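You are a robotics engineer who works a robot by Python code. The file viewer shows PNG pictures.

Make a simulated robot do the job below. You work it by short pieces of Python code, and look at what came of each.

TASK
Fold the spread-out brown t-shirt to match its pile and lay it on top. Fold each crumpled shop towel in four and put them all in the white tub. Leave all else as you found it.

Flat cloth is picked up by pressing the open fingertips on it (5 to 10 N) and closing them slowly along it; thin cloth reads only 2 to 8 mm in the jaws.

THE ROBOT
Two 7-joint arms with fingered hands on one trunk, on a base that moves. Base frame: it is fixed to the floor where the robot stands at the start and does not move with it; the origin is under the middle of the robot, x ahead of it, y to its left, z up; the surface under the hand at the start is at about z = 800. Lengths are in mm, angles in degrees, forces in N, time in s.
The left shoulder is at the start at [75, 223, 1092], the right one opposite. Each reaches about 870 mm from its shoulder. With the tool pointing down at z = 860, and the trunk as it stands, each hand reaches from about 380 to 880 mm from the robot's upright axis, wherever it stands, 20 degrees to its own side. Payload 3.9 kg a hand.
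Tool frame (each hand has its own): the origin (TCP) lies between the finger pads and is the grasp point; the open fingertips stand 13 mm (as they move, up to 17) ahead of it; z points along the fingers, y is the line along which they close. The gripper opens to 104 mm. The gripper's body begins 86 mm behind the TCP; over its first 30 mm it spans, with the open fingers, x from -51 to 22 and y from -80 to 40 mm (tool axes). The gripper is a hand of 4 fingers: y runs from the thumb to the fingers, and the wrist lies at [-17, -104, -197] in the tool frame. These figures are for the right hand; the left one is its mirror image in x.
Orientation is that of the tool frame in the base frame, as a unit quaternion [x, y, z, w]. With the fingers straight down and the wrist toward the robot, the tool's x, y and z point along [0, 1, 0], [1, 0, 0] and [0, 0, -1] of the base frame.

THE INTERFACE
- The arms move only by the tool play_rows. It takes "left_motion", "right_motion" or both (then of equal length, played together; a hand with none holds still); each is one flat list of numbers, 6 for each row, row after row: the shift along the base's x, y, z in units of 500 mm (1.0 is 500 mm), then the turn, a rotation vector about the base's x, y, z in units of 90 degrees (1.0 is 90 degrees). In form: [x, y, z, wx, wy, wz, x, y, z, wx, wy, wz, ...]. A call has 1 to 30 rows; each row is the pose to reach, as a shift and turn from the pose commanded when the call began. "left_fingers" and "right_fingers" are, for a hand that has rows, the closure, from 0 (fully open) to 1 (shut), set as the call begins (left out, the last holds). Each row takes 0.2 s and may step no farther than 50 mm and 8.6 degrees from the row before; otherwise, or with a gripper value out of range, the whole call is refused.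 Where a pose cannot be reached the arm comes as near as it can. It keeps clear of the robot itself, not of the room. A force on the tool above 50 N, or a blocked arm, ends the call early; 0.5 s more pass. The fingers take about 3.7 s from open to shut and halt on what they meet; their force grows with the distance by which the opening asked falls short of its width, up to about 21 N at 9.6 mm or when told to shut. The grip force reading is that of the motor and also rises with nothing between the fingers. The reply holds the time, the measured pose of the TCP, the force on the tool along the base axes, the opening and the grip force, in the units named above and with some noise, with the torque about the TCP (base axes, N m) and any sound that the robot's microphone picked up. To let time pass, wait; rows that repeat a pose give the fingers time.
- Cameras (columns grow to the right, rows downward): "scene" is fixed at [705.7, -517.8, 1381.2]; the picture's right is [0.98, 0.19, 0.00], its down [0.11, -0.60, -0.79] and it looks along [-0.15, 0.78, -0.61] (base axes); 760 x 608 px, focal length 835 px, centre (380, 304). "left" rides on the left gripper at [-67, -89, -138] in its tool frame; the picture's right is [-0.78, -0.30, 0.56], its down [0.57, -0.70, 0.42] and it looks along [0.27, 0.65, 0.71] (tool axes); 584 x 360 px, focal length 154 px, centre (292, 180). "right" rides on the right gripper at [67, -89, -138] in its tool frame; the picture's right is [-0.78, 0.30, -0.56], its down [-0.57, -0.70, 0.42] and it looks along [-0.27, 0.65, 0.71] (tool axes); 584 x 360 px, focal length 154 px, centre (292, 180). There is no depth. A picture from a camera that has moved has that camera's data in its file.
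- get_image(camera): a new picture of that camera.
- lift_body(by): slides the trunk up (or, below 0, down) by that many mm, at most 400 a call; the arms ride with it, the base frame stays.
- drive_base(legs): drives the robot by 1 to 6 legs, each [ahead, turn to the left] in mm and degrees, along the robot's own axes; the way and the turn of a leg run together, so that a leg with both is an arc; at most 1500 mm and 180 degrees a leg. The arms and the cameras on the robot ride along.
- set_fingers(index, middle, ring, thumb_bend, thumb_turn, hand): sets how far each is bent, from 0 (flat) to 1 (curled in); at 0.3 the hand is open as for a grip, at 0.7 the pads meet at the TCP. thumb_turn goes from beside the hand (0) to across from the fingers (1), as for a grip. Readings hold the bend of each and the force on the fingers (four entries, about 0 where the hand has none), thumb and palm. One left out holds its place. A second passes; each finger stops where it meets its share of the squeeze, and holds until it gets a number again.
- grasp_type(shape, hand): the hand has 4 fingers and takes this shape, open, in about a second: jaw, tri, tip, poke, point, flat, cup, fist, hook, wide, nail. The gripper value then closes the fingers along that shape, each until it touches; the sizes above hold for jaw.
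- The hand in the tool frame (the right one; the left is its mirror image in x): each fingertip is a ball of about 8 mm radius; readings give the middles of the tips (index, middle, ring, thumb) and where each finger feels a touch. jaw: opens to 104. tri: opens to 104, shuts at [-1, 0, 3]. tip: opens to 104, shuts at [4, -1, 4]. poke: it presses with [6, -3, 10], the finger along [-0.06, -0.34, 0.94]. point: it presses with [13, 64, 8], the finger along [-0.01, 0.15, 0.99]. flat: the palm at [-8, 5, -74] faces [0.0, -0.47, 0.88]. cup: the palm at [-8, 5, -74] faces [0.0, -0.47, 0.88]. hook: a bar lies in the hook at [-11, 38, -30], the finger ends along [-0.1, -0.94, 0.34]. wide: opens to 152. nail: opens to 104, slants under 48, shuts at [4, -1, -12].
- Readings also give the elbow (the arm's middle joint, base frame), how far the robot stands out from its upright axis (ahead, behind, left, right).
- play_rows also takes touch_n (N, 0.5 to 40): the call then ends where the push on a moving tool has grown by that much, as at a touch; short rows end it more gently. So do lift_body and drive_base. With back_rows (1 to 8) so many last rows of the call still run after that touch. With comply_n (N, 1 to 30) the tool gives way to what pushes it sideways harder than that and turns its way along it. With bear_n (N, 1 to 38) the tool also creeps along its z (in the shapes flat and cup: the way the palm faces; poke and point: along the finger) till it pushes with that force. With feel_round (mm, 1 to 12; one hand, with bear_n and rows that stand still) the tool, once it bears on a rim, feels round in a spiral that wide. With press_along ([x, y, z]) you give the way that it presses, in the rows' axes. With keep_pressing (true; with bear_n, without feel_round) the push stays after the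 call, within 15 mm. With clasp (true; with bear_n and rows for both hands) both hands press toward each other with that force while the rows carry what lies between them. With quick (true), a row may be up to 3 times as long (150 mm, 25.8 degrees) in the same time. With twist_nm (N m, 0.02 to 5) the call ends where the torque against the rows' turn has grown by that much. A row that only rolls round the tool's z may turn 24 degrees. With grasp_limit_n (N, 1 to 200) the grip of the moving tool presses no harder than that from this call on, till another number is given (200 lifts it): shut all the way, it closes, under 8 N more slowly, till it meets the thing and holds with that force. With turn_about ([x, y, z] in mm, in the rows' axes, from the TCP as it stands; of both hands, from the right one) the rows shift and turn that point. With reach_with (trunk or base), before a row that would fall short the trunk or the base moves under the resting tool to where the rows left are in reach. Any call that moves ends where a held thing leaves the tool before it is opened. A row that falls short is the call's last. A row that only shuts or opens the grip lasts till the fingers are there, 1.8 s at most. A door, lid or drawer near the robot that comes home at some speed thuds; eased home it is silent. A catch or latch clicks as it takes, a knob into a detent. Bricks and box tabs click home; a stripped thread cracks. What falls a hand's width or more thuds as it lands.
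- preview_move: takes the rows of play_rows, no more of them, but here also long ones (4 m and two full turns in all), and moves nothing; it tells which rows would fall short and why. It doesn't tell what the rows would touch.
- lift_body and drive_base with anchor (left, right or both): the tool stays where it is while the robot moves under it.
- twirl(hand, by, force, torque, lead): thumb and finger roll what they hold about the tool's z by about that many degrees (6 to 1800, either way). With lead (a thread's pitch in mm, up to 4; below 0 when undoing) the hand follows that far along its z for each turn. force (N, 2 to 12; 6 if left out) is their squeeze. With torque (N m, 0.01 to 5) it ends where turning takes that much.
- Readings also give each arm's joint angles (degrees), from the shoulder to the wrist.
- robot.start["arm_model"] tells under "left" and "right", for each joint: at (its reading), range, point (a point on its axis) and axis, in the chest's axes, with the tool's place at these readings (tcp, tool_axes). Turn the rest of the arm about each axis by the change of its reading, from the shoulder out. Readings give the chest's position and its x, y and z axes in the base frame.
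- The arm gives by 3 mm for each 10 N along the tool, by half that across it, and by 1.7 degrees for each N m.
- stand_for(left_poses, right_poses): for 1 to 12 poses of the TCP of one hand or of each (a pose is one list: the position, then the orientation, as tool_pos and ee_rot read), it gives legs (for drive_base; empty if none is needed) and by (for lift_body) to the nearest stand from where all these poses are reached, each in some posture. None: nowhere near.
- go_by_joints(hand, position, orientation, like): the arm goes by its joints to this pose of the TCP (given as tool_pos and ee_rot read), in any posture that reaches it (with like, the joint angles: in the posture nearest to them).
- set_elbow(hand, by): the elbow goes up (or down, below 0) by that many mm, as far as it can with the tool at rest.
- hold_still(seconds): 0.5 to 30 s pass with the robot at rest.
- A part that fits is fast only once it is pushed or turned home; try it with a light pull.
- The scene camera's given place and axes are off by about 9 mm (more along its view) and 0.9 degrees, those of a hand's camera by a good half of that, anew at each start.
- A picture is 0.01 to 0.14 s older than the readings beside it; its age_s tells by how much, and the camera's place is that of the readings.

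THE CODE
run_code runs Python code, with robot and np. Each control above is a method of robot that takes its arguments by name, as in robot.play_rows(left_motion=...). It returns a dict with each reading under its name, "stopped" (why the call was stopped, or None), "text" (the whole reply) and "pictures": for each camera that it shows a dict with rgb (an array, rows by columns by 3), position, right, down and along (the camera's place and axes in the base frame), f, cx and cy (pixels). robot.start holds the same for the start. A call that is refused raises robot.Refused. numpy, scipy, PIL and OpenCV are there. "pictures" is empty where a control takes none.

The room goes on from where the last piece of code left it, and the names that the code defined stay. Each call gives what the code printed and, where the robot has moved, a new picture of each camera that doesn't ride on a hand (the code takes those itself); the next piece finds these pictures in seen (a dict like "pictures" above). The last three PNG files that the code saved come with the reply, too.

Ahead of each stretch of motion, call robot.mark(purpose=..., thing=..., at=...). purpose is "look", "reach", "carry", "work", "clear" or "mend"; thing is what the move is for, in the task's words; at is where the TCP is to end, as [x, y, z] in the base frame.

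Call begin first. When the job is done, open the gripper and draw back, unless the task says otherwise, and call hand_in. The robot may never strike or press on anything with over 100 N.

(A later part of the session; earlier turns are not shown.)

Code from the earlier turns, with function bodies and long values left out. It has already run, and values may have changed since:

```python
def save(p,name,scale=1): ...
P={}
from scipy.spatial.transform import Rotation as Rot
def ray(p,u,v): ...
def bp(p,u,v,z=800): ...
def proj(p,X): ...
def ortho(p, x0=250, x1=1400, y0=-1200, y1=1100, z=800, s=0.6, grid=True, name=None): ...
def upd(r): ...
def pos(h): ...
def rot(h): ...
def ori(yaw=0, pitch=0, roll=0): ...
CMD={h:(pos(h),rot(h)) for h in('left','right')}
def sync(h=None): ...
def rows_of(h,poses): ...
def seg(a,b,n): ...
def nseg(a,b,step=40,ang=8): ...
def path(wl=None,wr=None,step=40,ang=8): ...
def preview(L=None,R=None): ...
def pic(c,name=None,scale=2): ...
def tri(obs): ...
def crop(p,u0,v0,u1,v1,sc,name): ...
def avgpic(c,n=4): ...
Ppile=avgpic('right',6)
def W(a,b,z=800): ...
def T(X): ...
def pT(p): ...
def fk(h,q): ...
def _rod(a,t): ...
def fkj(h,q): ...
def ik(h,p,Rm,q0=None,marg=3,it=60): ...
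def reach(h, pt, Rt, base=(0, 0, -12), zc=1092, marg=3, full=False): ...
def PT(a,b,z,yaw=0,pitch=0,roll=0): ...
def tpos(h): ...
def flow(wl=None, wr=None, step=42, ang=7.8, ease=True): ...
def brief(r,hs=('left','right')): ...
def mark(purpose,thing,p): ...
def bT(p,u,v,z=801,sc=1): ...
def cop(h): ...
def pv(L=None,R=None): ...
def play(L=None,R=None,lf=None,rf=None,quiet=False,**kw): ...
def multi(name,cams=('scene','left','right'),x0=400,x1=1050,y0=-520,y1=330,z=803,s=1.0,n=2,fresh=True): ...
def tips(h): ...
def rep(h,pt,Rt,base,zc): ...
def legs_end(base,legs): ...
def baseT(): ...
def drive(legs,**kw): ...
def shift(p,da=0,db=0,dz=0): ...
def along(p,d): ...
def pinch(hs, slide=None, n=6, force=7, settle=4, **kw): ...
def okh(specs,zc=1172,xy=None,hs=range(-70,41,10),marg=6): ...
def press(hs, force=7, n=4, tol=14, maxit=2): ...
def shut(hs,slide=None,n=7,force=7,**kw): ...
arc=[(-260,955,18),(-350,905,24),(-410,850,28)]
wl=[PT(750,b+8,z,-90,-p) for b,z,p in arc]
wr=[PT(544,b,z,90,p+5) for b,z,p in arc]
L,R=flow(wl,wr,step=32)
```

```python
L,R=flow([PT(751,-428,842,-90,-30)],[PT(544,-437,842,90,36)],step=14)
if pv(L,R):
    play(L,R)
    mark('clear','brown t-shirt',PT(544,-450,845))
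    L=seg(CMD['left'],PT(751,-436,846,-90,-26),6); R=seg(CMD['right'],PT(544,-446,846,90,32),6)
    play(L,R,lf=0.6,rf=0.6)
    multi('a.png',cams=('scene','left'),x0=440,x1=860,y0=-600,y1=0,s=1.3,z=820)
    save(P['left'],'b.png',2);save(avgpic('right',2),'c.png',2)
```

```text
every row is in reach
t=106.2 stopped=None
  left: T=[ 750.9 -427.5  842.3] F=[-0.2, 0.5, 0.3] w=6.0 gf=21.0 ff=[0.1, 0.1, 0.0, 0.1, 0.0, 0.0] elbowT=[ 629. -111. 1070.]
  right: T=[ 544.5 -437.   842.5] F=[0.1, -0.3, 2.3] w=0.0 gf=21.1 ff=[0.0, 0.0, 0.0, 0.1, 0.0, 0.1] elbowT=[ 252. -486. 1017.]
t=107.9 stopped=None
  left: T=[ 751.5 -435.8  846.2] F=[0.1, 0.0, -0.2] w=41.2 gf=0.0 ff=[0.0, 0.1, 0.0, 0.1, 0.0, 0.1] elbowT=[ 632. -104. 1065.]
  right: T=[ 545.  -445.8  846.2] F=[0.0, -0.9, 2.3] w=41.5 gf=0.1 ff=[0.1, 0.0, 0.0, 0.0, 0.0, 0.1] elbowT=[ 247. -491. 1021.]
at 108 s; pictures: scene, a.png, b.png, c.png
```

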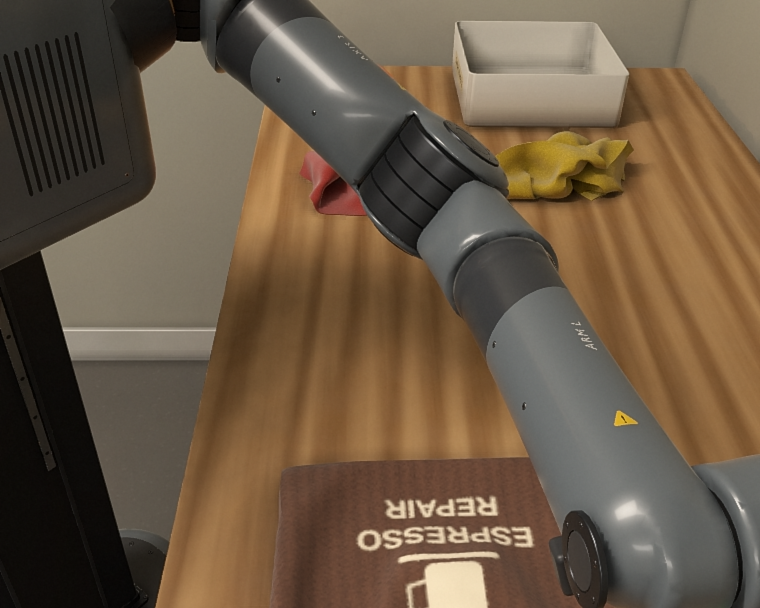

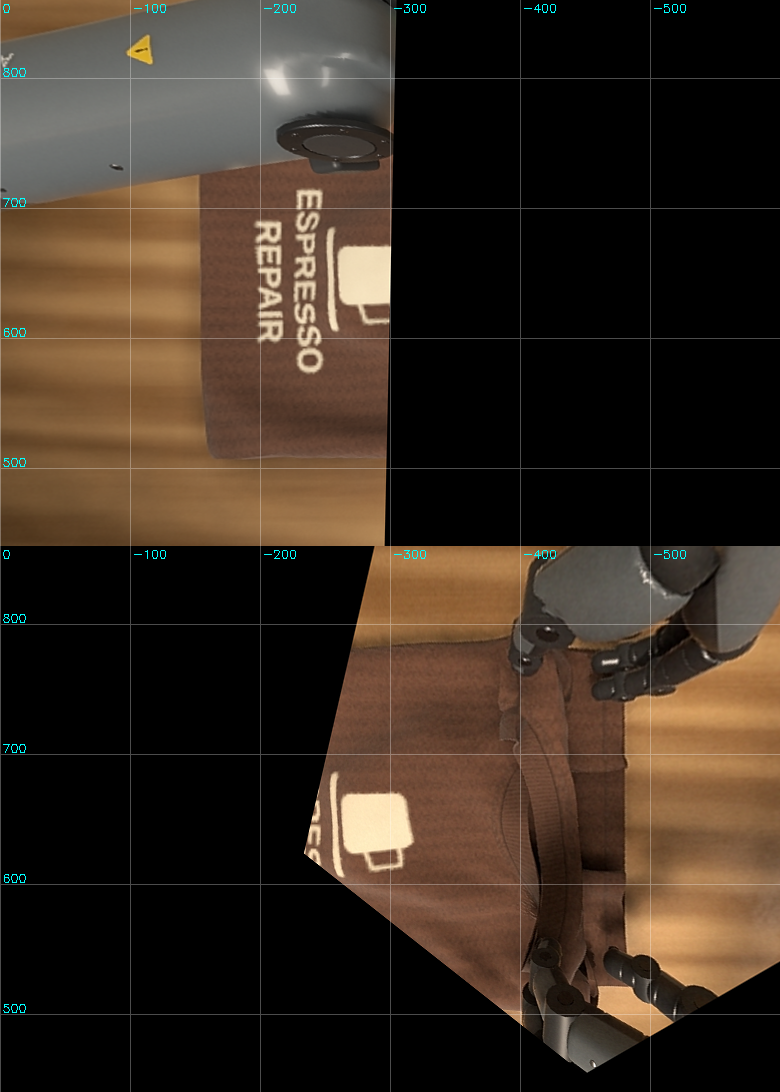

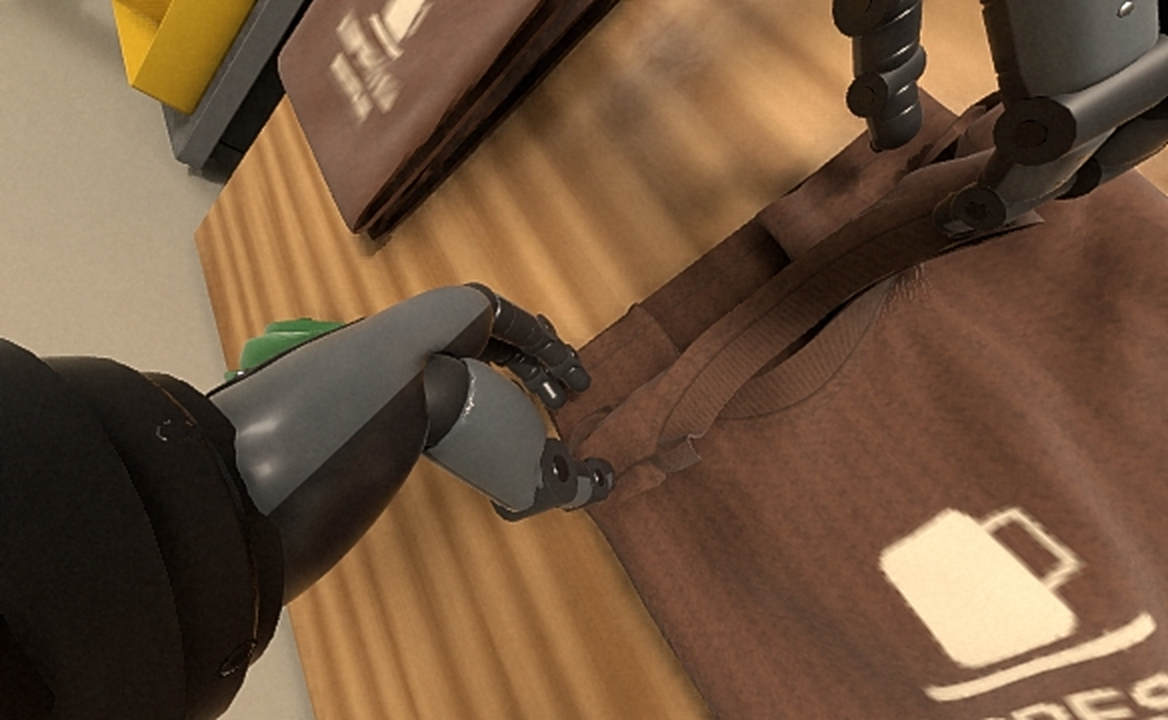

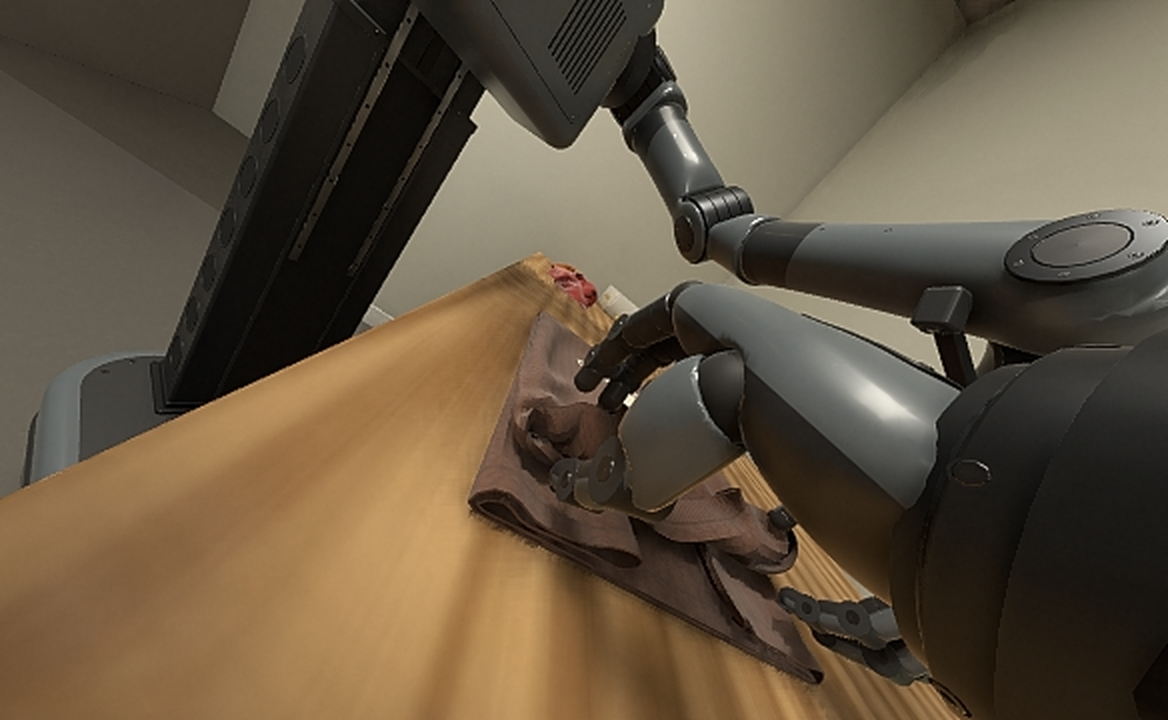

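```python
def tri2(obs):
    X,e=tri([(p,(u+.5)/s-.5,(v+.5)/s-.5) for p,u,v,s in obs]); return np.round(T(X)),[np.round(x,1).tolist() for x in e]
pl=avgpic('left',4);pr=avgpic('right',4);sc=P['scene']
print(tri2([(pl,695,436,2),(pr,735,490,2)]))
print(tri2([(pl,879,557,2),(sc,484,607,1)]))
print(tri2([(pl,950,508,2),(sc,484,607,1)]))
print(tri2([(pl,925,688,2),(sc,498,559,1)]))
print(tips('left'),tips('right'))
def bright(p,u0,v0,u1,v1,sc,name,g=0.6):
    q=dict(p); q['rgb']=255*(np.asarray(p['rgb'])/255.)**g; crop(q,u0,v0,u1,v1,sc,name)
bright(pl,260,30,560,280,4,'a.png'); bright(pr,220,150,440,350,5,'b.png')
```

```text
(array([ 704., -401.,  848.]), [[-2.0, -0.7], [-0.9, -1.0]])
(array([ 667., -312.,  830.]), [[5.5, 4.8], [1.7, 6.0]])
(array([ 655., -361.,  909.]), [[10.1, 7.0], [1.5, 6.0]])
(array([ 685., -254.,  812.]), [[0.0, 0.2], [-0.1, 0.2]])
[[ 743. -461.  830.]
 [ 762. -460.  830.]
 [ 783. -462.  834.]
 [ 752. -408.  857.]] [[ 536. -420.  857.]
 [ 557. -420.  857.]
 [ 577. -422.  862.]
 [ 545. -470.  827.]]
at 108 s; pictures: a.png, b.png
```

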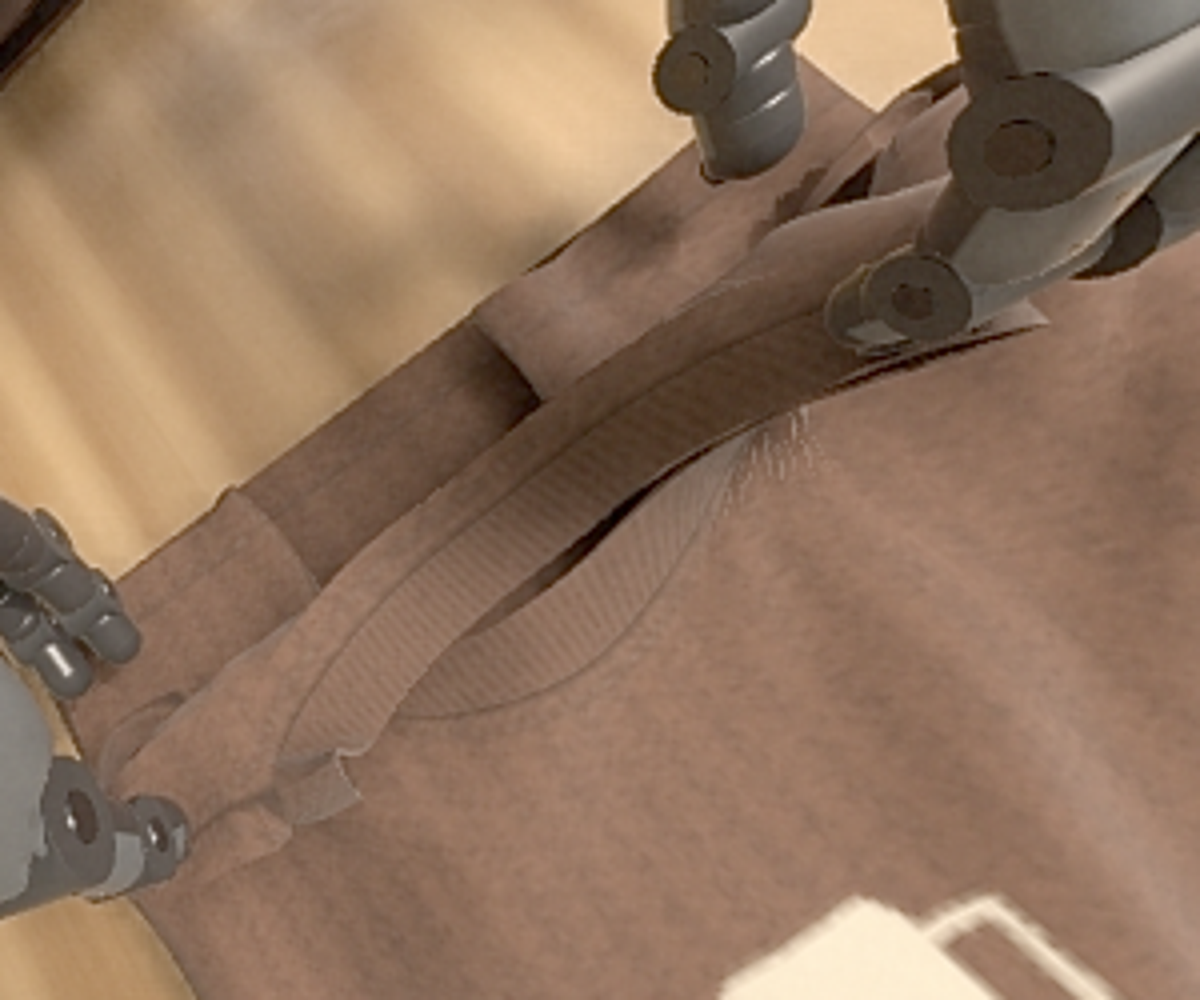

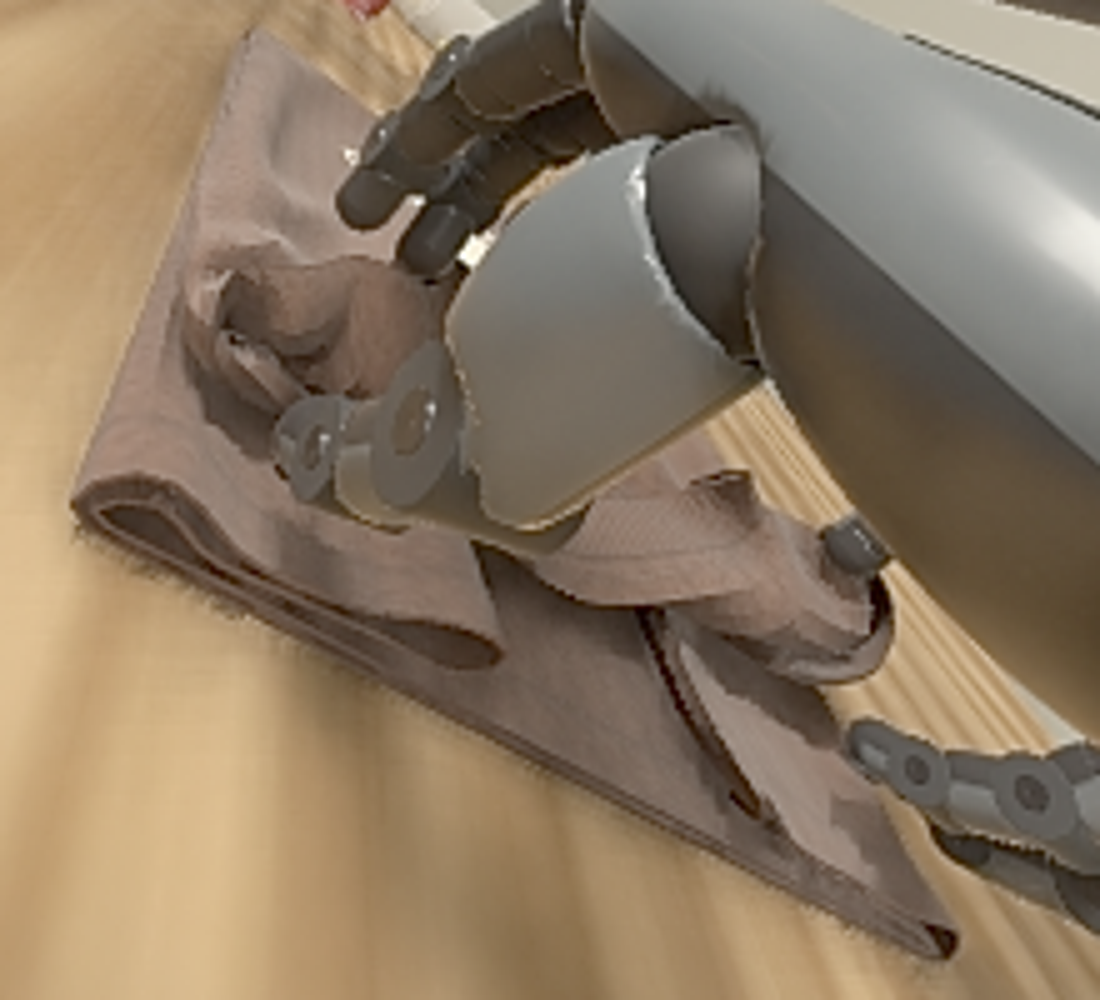

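```python
print(bT(pl,1045,222,z=845,sc=2))
wl=[PT(742,-425,866,-90,-8),PT(735,-419,848,-90,2),PT(735,-424,834,-90,3),PT(735,-470,834,-90,3),PT(735,-530,836,-90,3)]
wr=[PT(550,-432,866,90,12),PT(554,-424,848,90,0),PT(554,-429,835,90,-2),PT(554,-475,835,90,-2),PT(554,-535,837,90,-2)]
L,R=flow(wl,wr,step=20,ang=7)
mark('work','brown t-shirt',wr[-1])
if pv(L,R):
    play(L,R,lf=0.25,rf=0.25)
    multi('a.png',cams=('scene','left'),x0=440,x1=860,y0=-600,y1=0,s=1.3,z=818)
    save(P['left'],'b.png',2);save(avgpic('right',2),'c.png',2)
```

```text
[ 552.7 -402.6  845. ]
every row is in reach
t=110.8 stopped=None
  left: T=[ 735.1 -530.5  836. ] F=[-0.4, 0.4, 0.3] w=78.3 gf=0.0 ff=[0.0, 0.0, 0.0, 0.0, 0.0, 0.0] elbowT=[ 616.  -92. 1028.]
  right: T=[ 554.1 -535.2  837.6] F=[0.3, -0.2, 2.3] w=78.1 gf=0.1 ff=[0.0, 0.0, 0.0, 0.0, 0.0, 0.0] elbowT=[ 238. -517. 1056.]
at 111 s; pictures: scene, a.png, b.png, c.png
```

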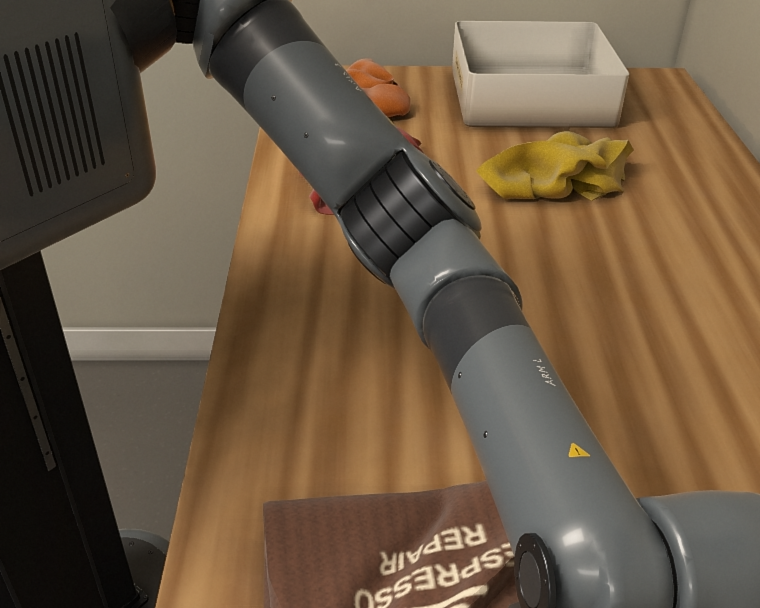

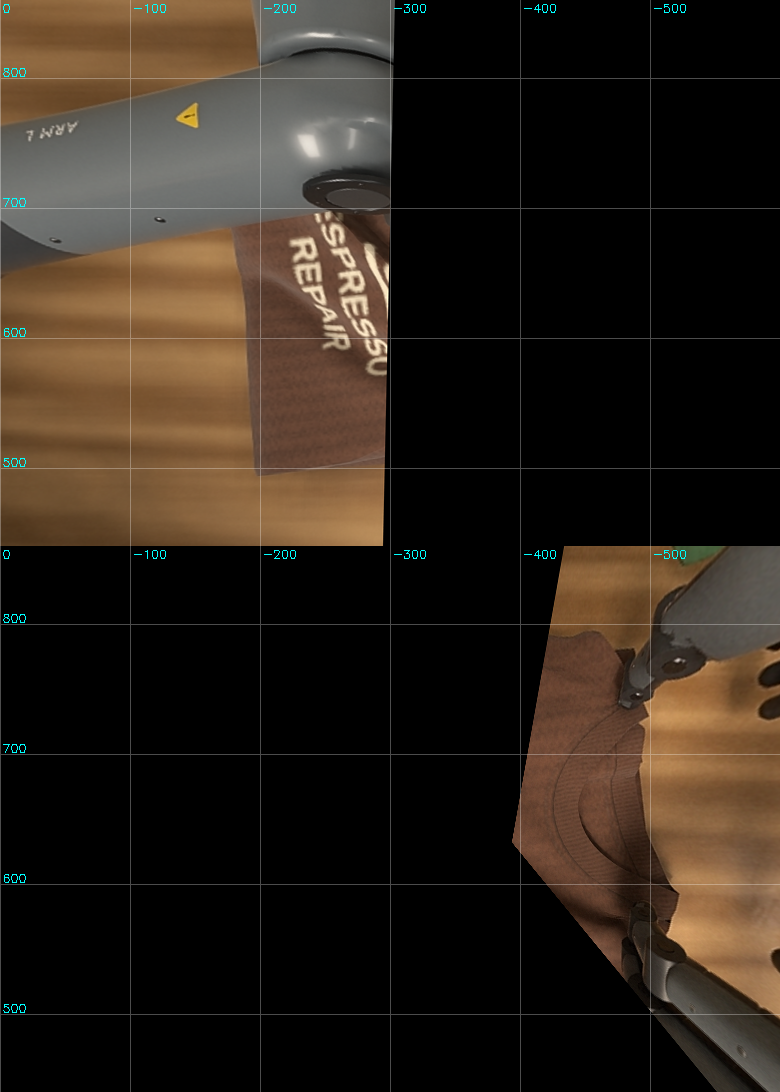

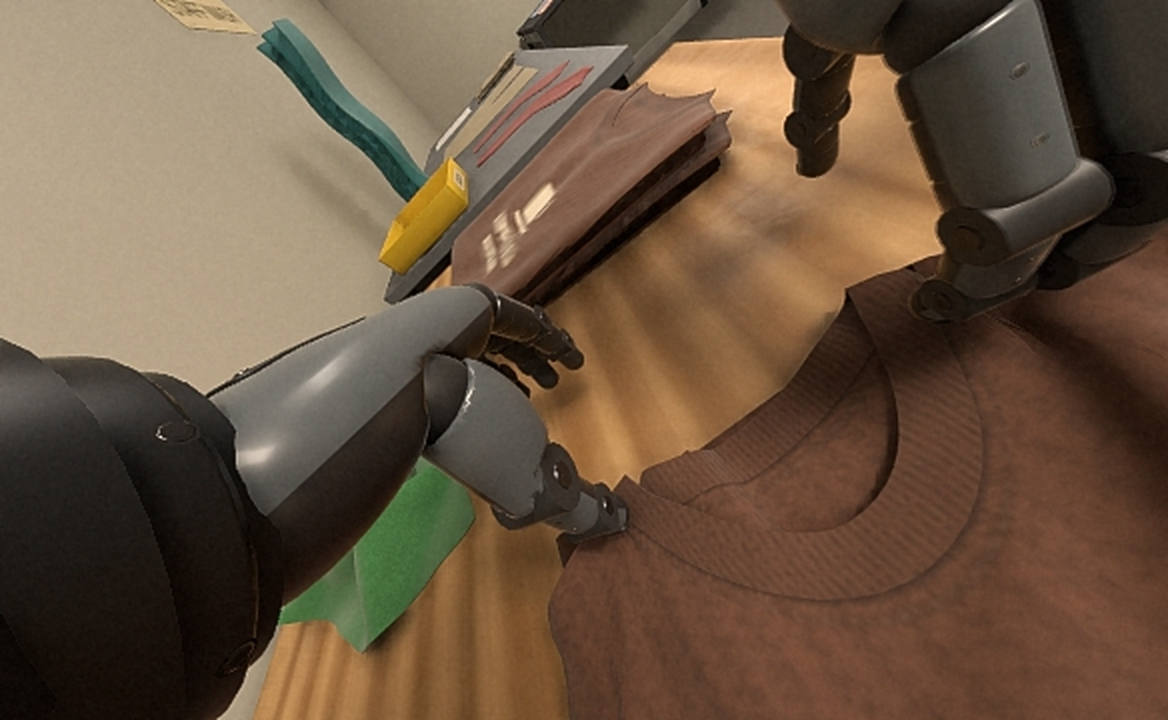

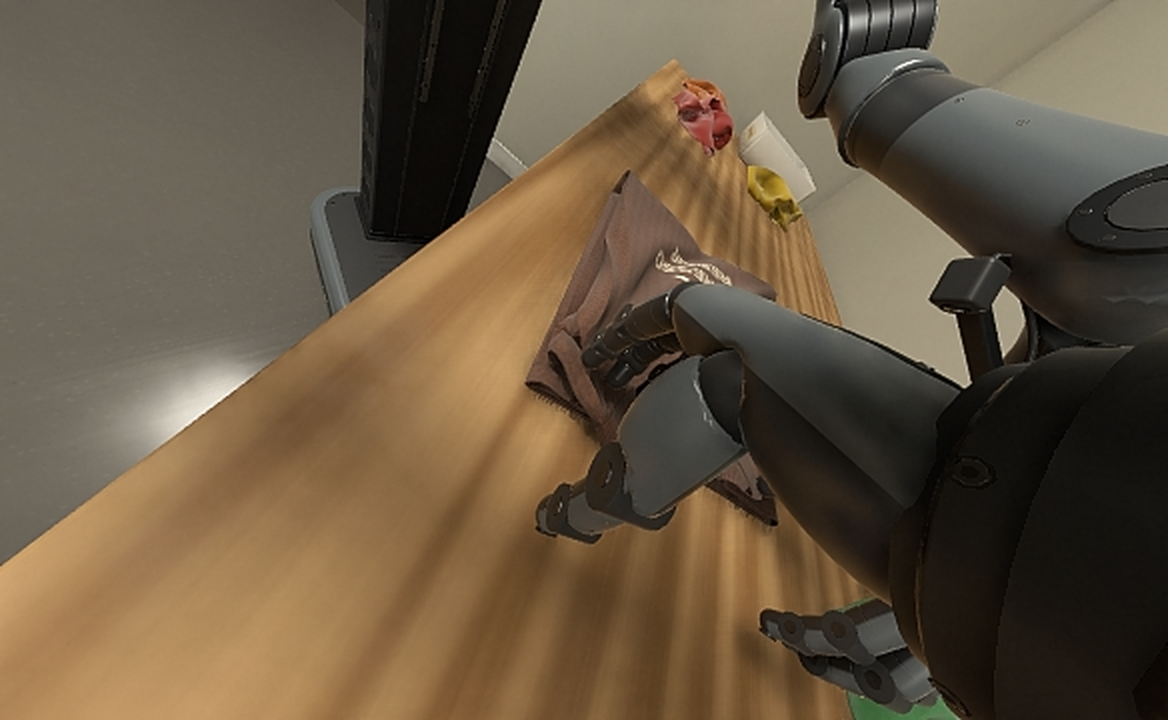

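```python
mark('clear','brown t-shirt',PT(545,-520,950))
L,R=flow([PT(737,-532,870,-90,0),PT(770,-400,960,-90,-10)],[PT(554,-535,872,90,-2),PT(540,-520,950,60,-10)],step=36)
if pv(L,R):
    play(L,R)
    multi('a.png',x0=440,x1=860,y0=-600,y1=-100,s=1.3,z=818)
    save(P['left'],'b.png',2);save(P['right'],'c.png',2)
```

```text
every row is in reach
t=113.1 stopped=None
  left: T=[ 770.1 -400.6  960.1] F=[-0.2, 0.0, 0.1] w=78.3 gf=0.1 ff=[0.0, 0.0, 0.0, 0.0, 0.0, 0.1] elbowT=[ 672.  -20. 1052.]
  right: T=[ 540.3 -520.7  950.5] F=[0.5, -1.1, 1.6] w=78.1 gf=0.0 ff=[0.0, 0.0, 0.0, 0.1, 0.0, 0.0] elbowT=[ 178. -544. 1086.]
at 113 s; pictures: scene, a.png, b.png, c.png
```

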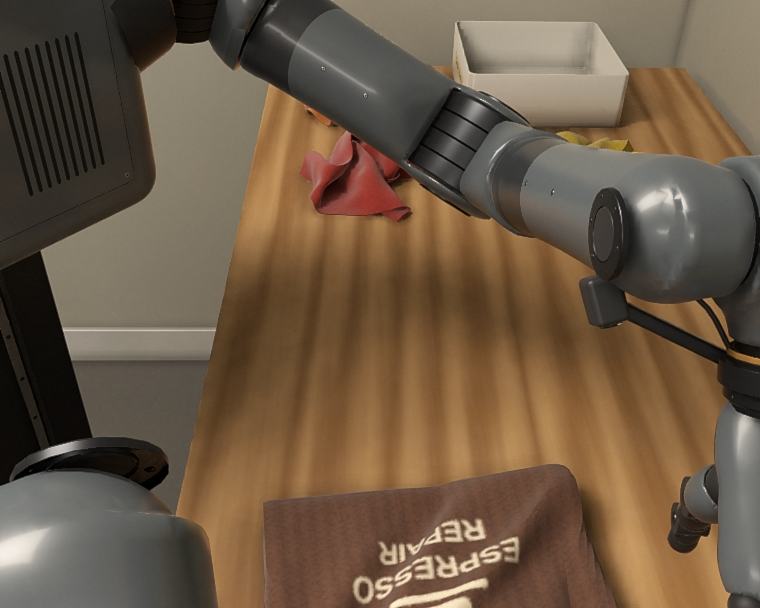

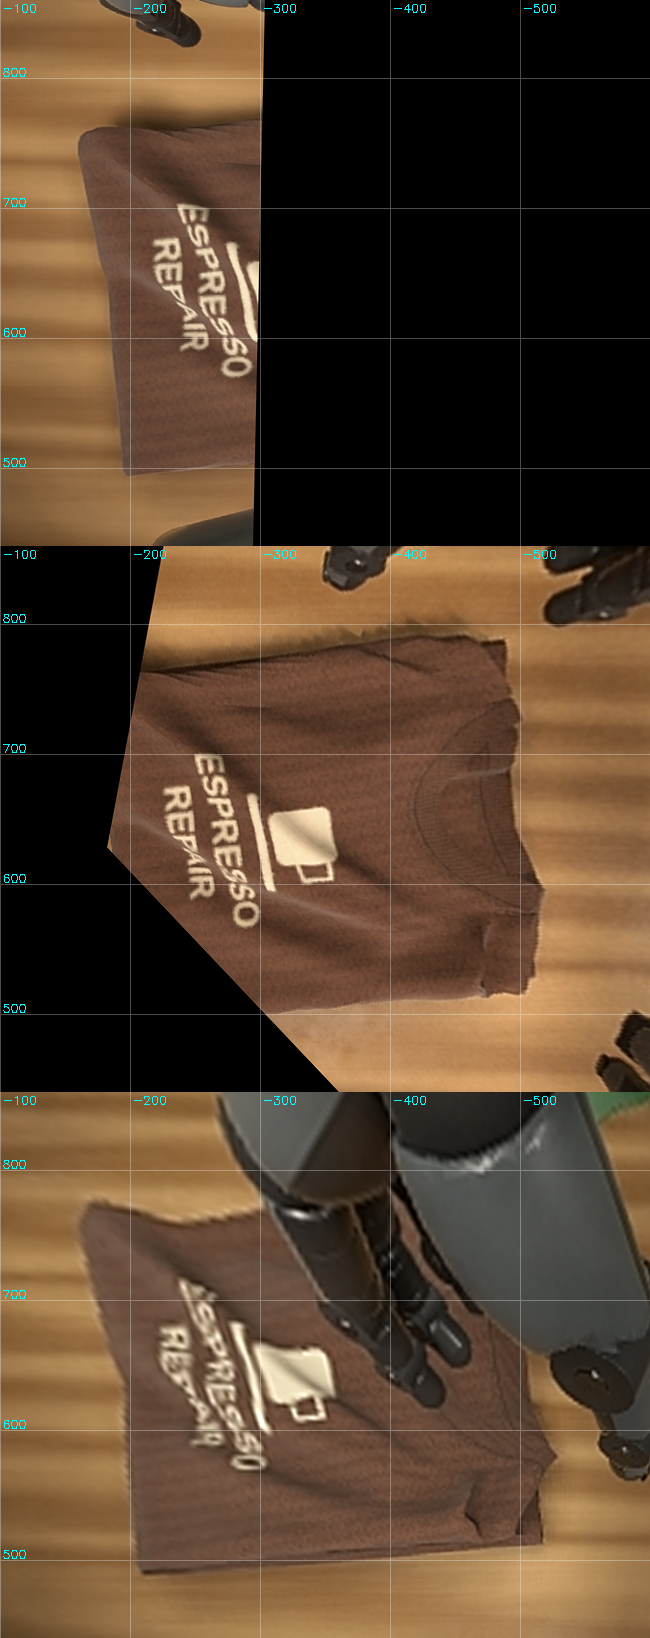

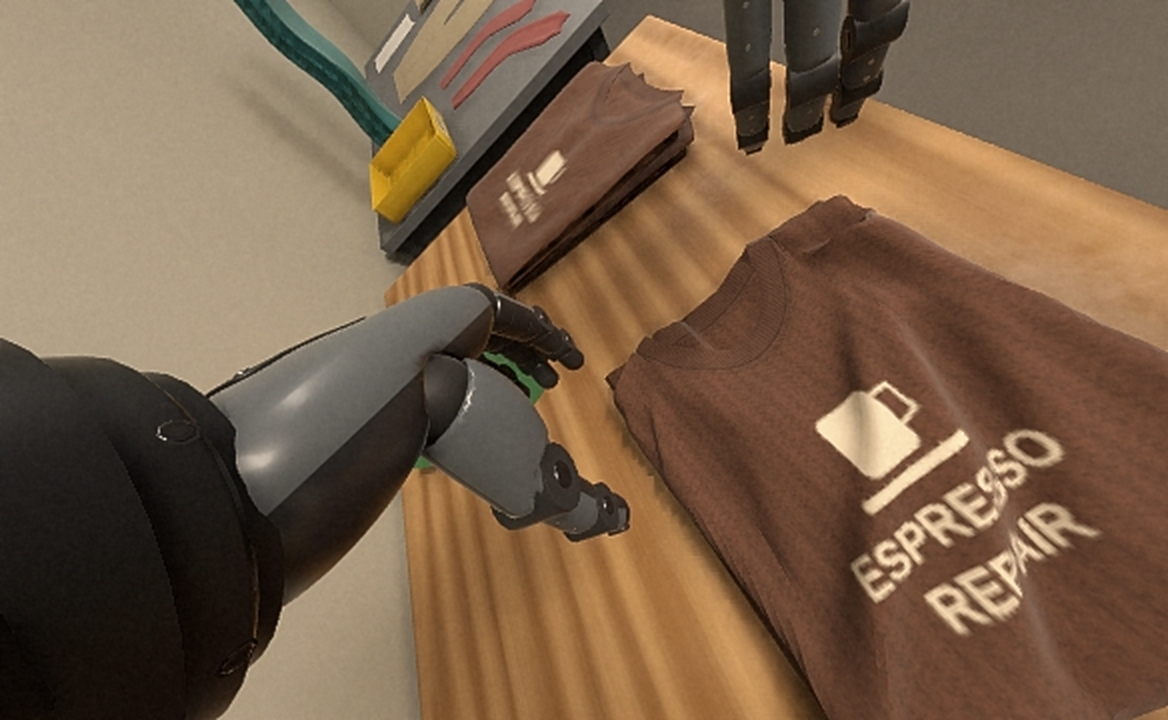

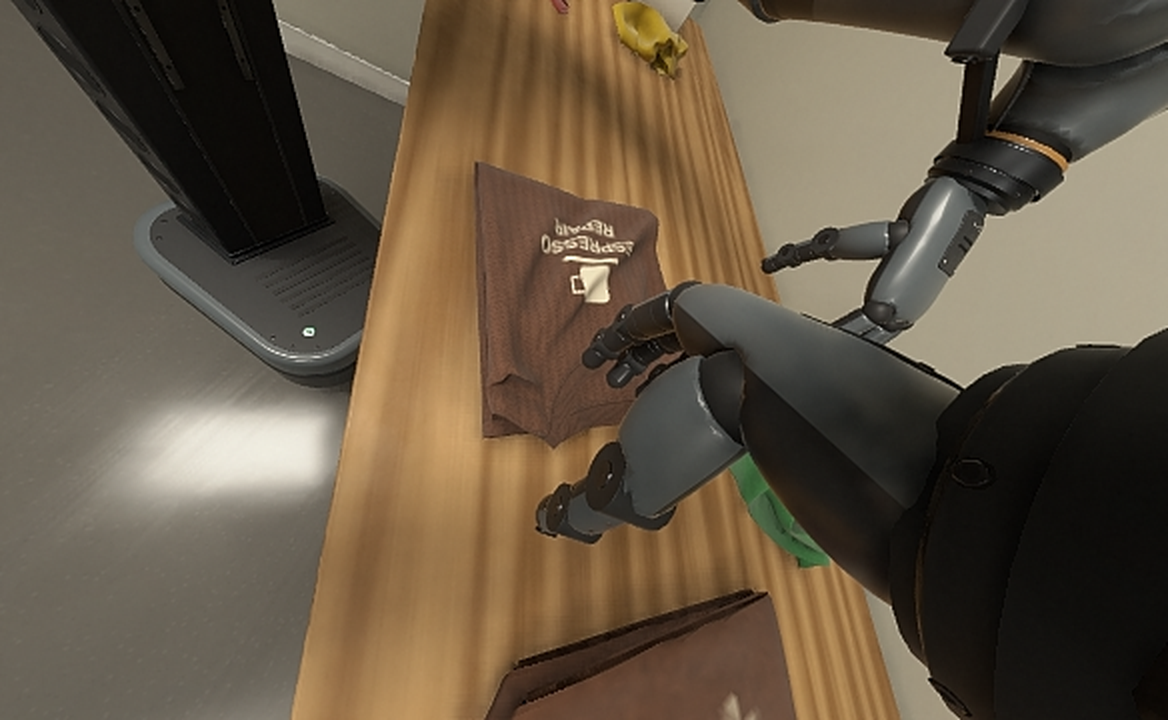

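```python
pl=avgpic('left',4);pr=avgpic('right',4)
def tri3(obs):
    X,e=tri(obs); return np.round(T(X)),[np.round(x,1).tolist() for x in e]
h=lambda u,v:((u+.5)/2-.5,(v+.5)/2-.5)
g=lambda u,v:(90+(u+.5)/6-.5,50+(v+.5)/6-.5)
print('far-left',tri3([(pl,*h(500,288)),(pr,*h(768,594)),(Ppile,*g(78,108))]))
print('far-right',tri3([(pl,*h(467,196)),(Ppile,*g(745,80))]))
print('neck l',tri3([(pl,*h(683,92)),(Ppile,*g(965,772))]))
print('neck r',tri3([(pl,*h(628,63)),(Ppile,*g(1138,620))]))
print('shoulder l',tri3([(pl,*h(687,118)),(pr,*h(516,668)),(Ppile,*g(775,780))]))
print('shoulder r',tri3([(pl,*h(597,63)),(Ppile,*g(1160,520))]))
print('cup',tri3([(pl,*h(548,168)),(Ppile,*g(775,368))]))
bright(pl,220,20,460,200,5,'a.png'); bright(pr,220,70,360,240,6,'b.png')
```

```text
far-left (array([ 860., -705.,  824.]), [[2.3, 0.7], [0.4, -0.9], [1.1, -3.2]])
far-right (array([ 853., -966.,  831.]), [[1.6, 0.7], [0.1, -2.3]])
neck l (array([ 505., -769.,  815.]), [[1.1, 0.2], [0.1, -1.2]])
neck r (array([ 509., -916.,  816.]), [[1.6, 0.5], [0.2, -1.6]])
shoulder l (array([ 542., -687.,  839.]), [[2.6, 0.8], [2.6, 9.2], [-2.4, 1.2]])
shoulder r (array([ 541., -970.,  828.]), [[0.5, 0.2], [0.1, -0.5]])
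cup (array([ 701., -846.,  825.]), [[1.8, 0.7], [0.1, -2.3]])
at 113 s; pictures: a.png, b.png
```

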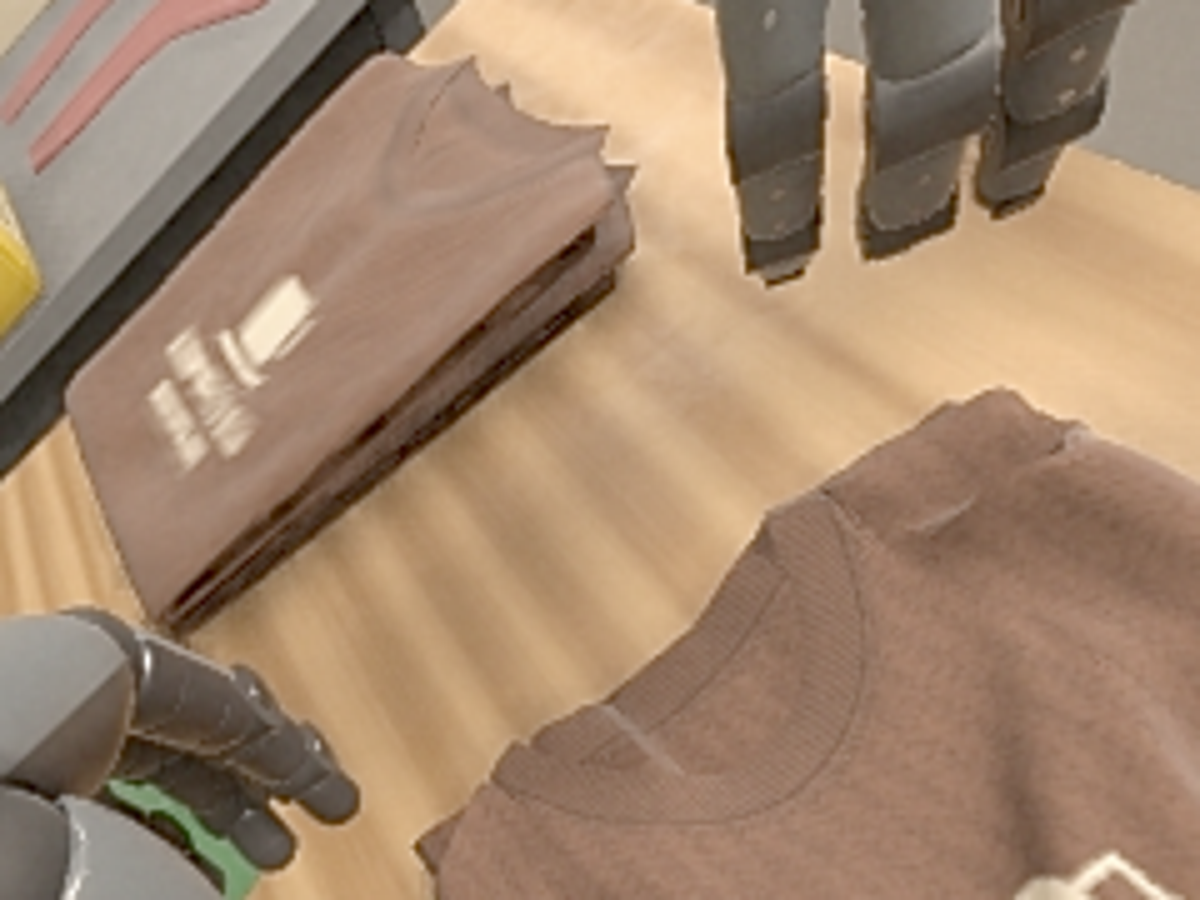

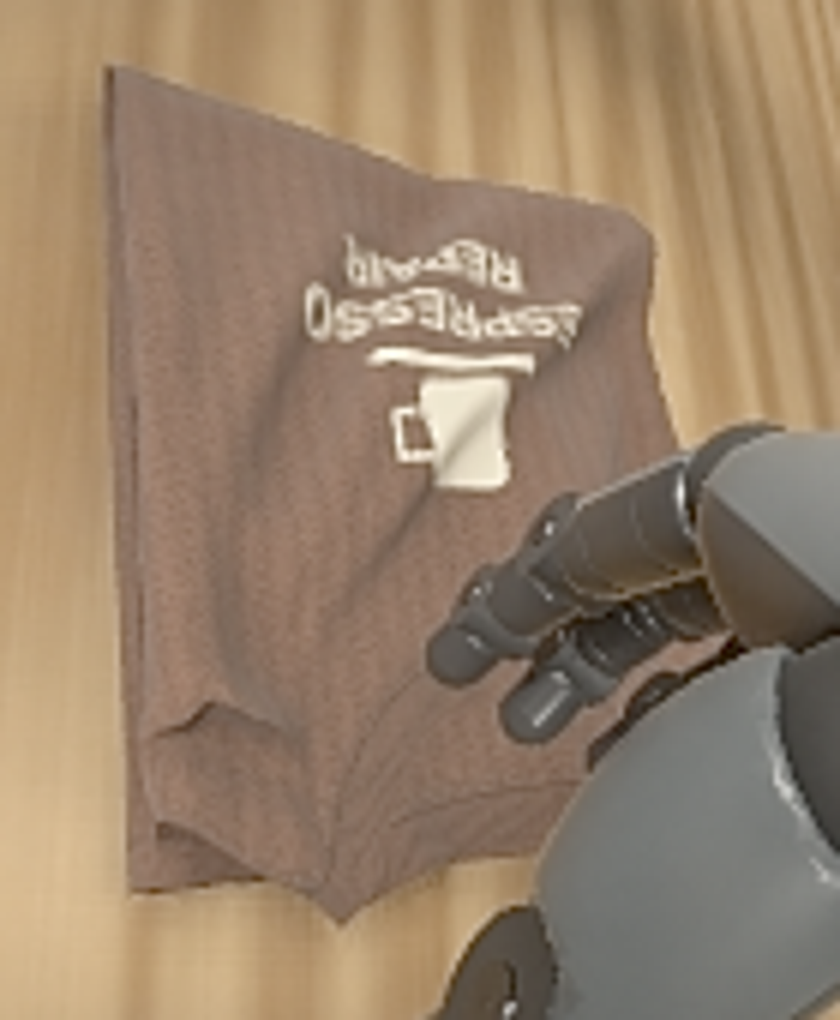

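```python
for xy in[(90,-780),(120,-800),(100,-740)]:
    print(xy,'pick',okh([('left',(532,-475,815),ori(95)),('right',(765,-455,815),ori(95))],xy=xy,hs=range(20,81,10)),
      'lift',okh([('left',(520,-380,1150),ori(95,30)),('right',(753,-360,1150),ori(95,30))],xy=xy,hs=range(20,81,10)),
      'far',okh([('left',(840,-718,1150),ori(0,30)),('right',(840,-955,1150),ori(0,30))],xy=xy,hs=range(-20,21,10)),
      'end',okh([('left',(545,-718,850),ori(0,5)),('right',(545,-955,850),ori(0,5))],xy=xy,hs=range(-20,21,10)))
```

```text
(90, -780) pick [40, 50, 60] lift [30, 40, 50, 60, 70] far [-20, -10, 0, 10, 20] end [-20, -10, 0]
(120, -800) pick [30, 40, 50, 60] lift [30, 40, 50, 60, 70, 80] far [-20, -10, 0, 10, 20] end [-10, 0]
(100, -740) pick [30, 40, 50, 60] lift [30, 40, 50, 60, 70] far [-20, -10, 0, 10, 20] end [-20, -10, 0]
at 113 s; pictures: none, as the robot has not moved
```

```python
def PB(x,y,z,yaw=0,pitch=0,roll=0,base=None):
    a,b,hh=base or baseT(); v=Rot.from_euler('z',hh,degrees=True).apply([x,y,0])
    return PT(a+v[0],b+v[1],z,yaw+hh,pitch,roll)
def toB(a,b,base):
    return Rot.from_euler('z',-base[2],degrees=True).apply([a-base[0],b-base[1],0])[:2]
goal=(100,-790,48)
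print(toB(532,-475,goal),toB(765,-455,goal))
L,R=flow([PB(560,20,975,0,0),PB(500,-90,975,47,0)],[PB(580,-250,975,75,0),PB(640,-255,975,47,0)],step=40)
bt=baseT(); d=np.array(bt[:2])-goal[:2]; hd_=np.degrees(np.arctan2(d[1],d[0]))
legs=[[0,float(hd_-bt[2])],[-float(np.linalg.norm(d)),0],[0,float(goal[2]-hd_)]]; print(legs)
if pv(L,R):
    mark('reach','brown t-shirt',PT(532,-475,815))
    play(L,R,lf=0.35,rf=0.35)
    drive(legs)
    save(avgpic('left',2),'b.png',2);save(avgpic('right',2),'c.png',2)
```

```text
[ 523.15504197 -110.2624236 ] [ 693.92536976 -270.03255581]
[[0, 120.45736001202793], [-754.1564135630075, 0], [0, -32.65736001202794]]
every row is in reach
t=116.3 stopped=None
  left: T=[ 549.6 -434.7  975. ] F=[-0.2, 0.1, 0.7] w=67.2 gf=0.1 ff=[0.0, 0.0, 0.1, 0.1, 0.0, 0.1] elbowT=[ 638. -139. 1178.]
  right: T=[ 551.8 -651.2  974.9] F=[0.1, -0.3, 1.2] w=67.4 gf=0.0 ff=[0.1, 0.0, 0.1, 0.0, 0.0, 0.0] elbowT=[ 133. -549. 1097.]
t=127.4 stopped=None
  left: T=[ 489.7 -499.7  974.7] F=[-0.4, -0.3, 0.2] w=67.2 gf=0.2 ff=[0.1, 0.0, 0.0, 0.0, 0.0, 0.1] elbowT=[ 201. -385. 1177.]
  right: T=[ 705.1 -515.7  974.7] F=[0.3, 0.0, 1.3] w=67.4 gf=0.0 ff=[0.0, 0.1, 0.1, 0.1, 0.0, 0.0] elbowT=[ 566. -925. 1096.]
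base [  71.  -792.8   45.4]
at 127 s; pictures: scene, b.png, c.png
```

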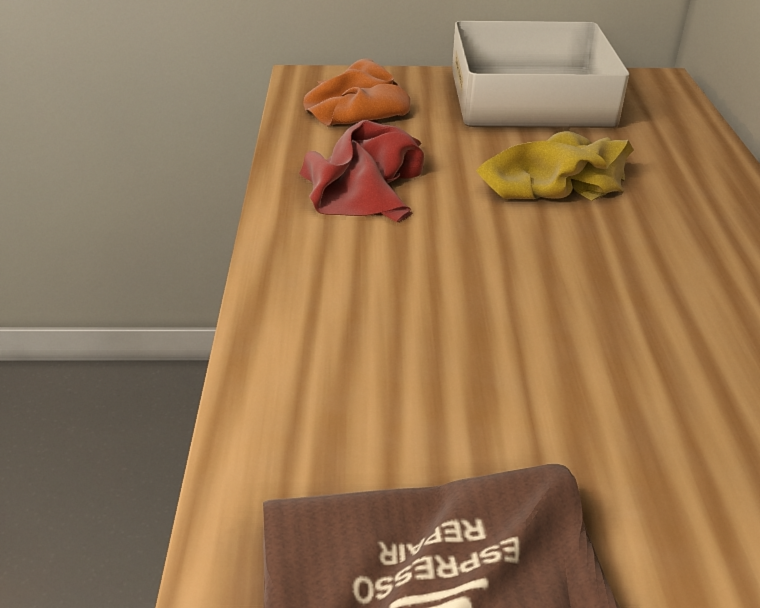

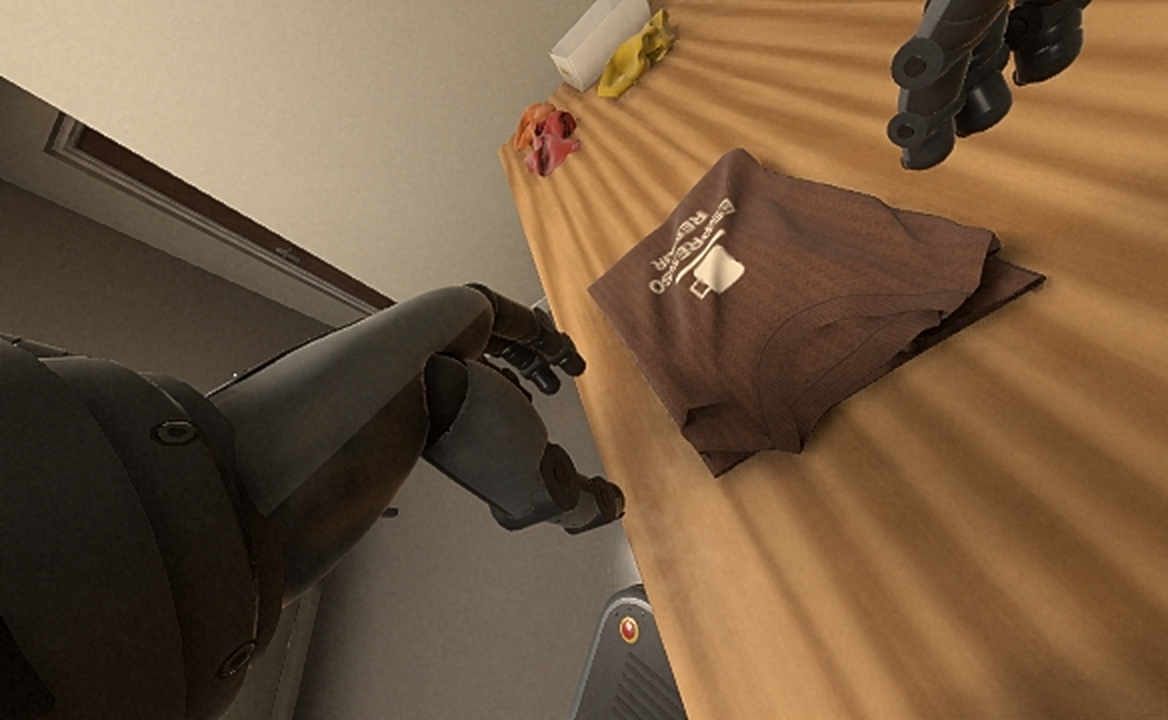

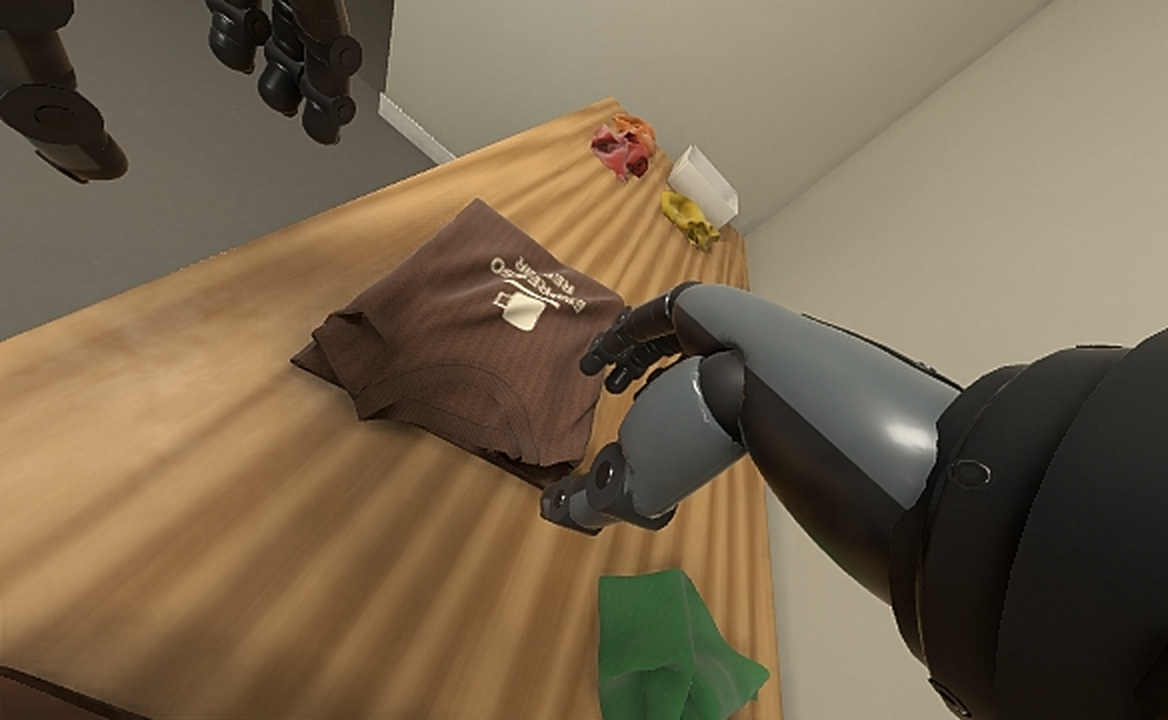

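```python
pl=P['left'];pr=P['right']
print('hem near',tri3([(pl,*h(717,477)),(pr,*h(290,362))]))
print('sh near',tri3([(pl,*h(682,432)),(pr,*h(312,334))]))
print('neck near',tri3([(pl,*h(798,454)),(pr,*h(360,420))]))
print('neck far',tri3([(pl,*h(948,313)),(pr,*h(520,462))]))
print('sh far',tri3([(pl,*h(997,233)),(pr,*h(583,462))]))
print('fold near',tri3([(pl,*h(588,288)),(pr,*h(477,198))]))
print('hem far',bT(pl,1046,279,z=802,sc=2))
multi('a.png',cams=('left','right'),x0=440,x1=860,y0=-560,y1=-260,s=2,z=812,fresh=False)
bright(pl,330,150,420,250,9,'b.png');bright(pr,135,140,300,255,7,'c.png')
```

```text
hem near (array([ 512., -513.,  777.]), [[0.5, 1.2], [1.4, -0.8]])
sh near (array([ 509., -479.,  801.]), [[4.5, 5.9], [5.5, -6.3]])
neck near (array([ 584., -522.,  766.]), [[0.6, 1.1], [1.1, -0.8]])
neck far (array([ 733., -484.,  796.]), [[1.6, 2.1], [1.2, -1.4]])
sh far (array([ 805., -444.,  792.]), [[0.8, 1.2], [0.6, -0.7]])
fold near (array([ 483., -182.,  796.]), [[0.9, 1.3], [1.1, -1.4]])
hem far [ 782.5 -493.   802. ]
at 127 s; pictures: a.png, b.png, c.png
```

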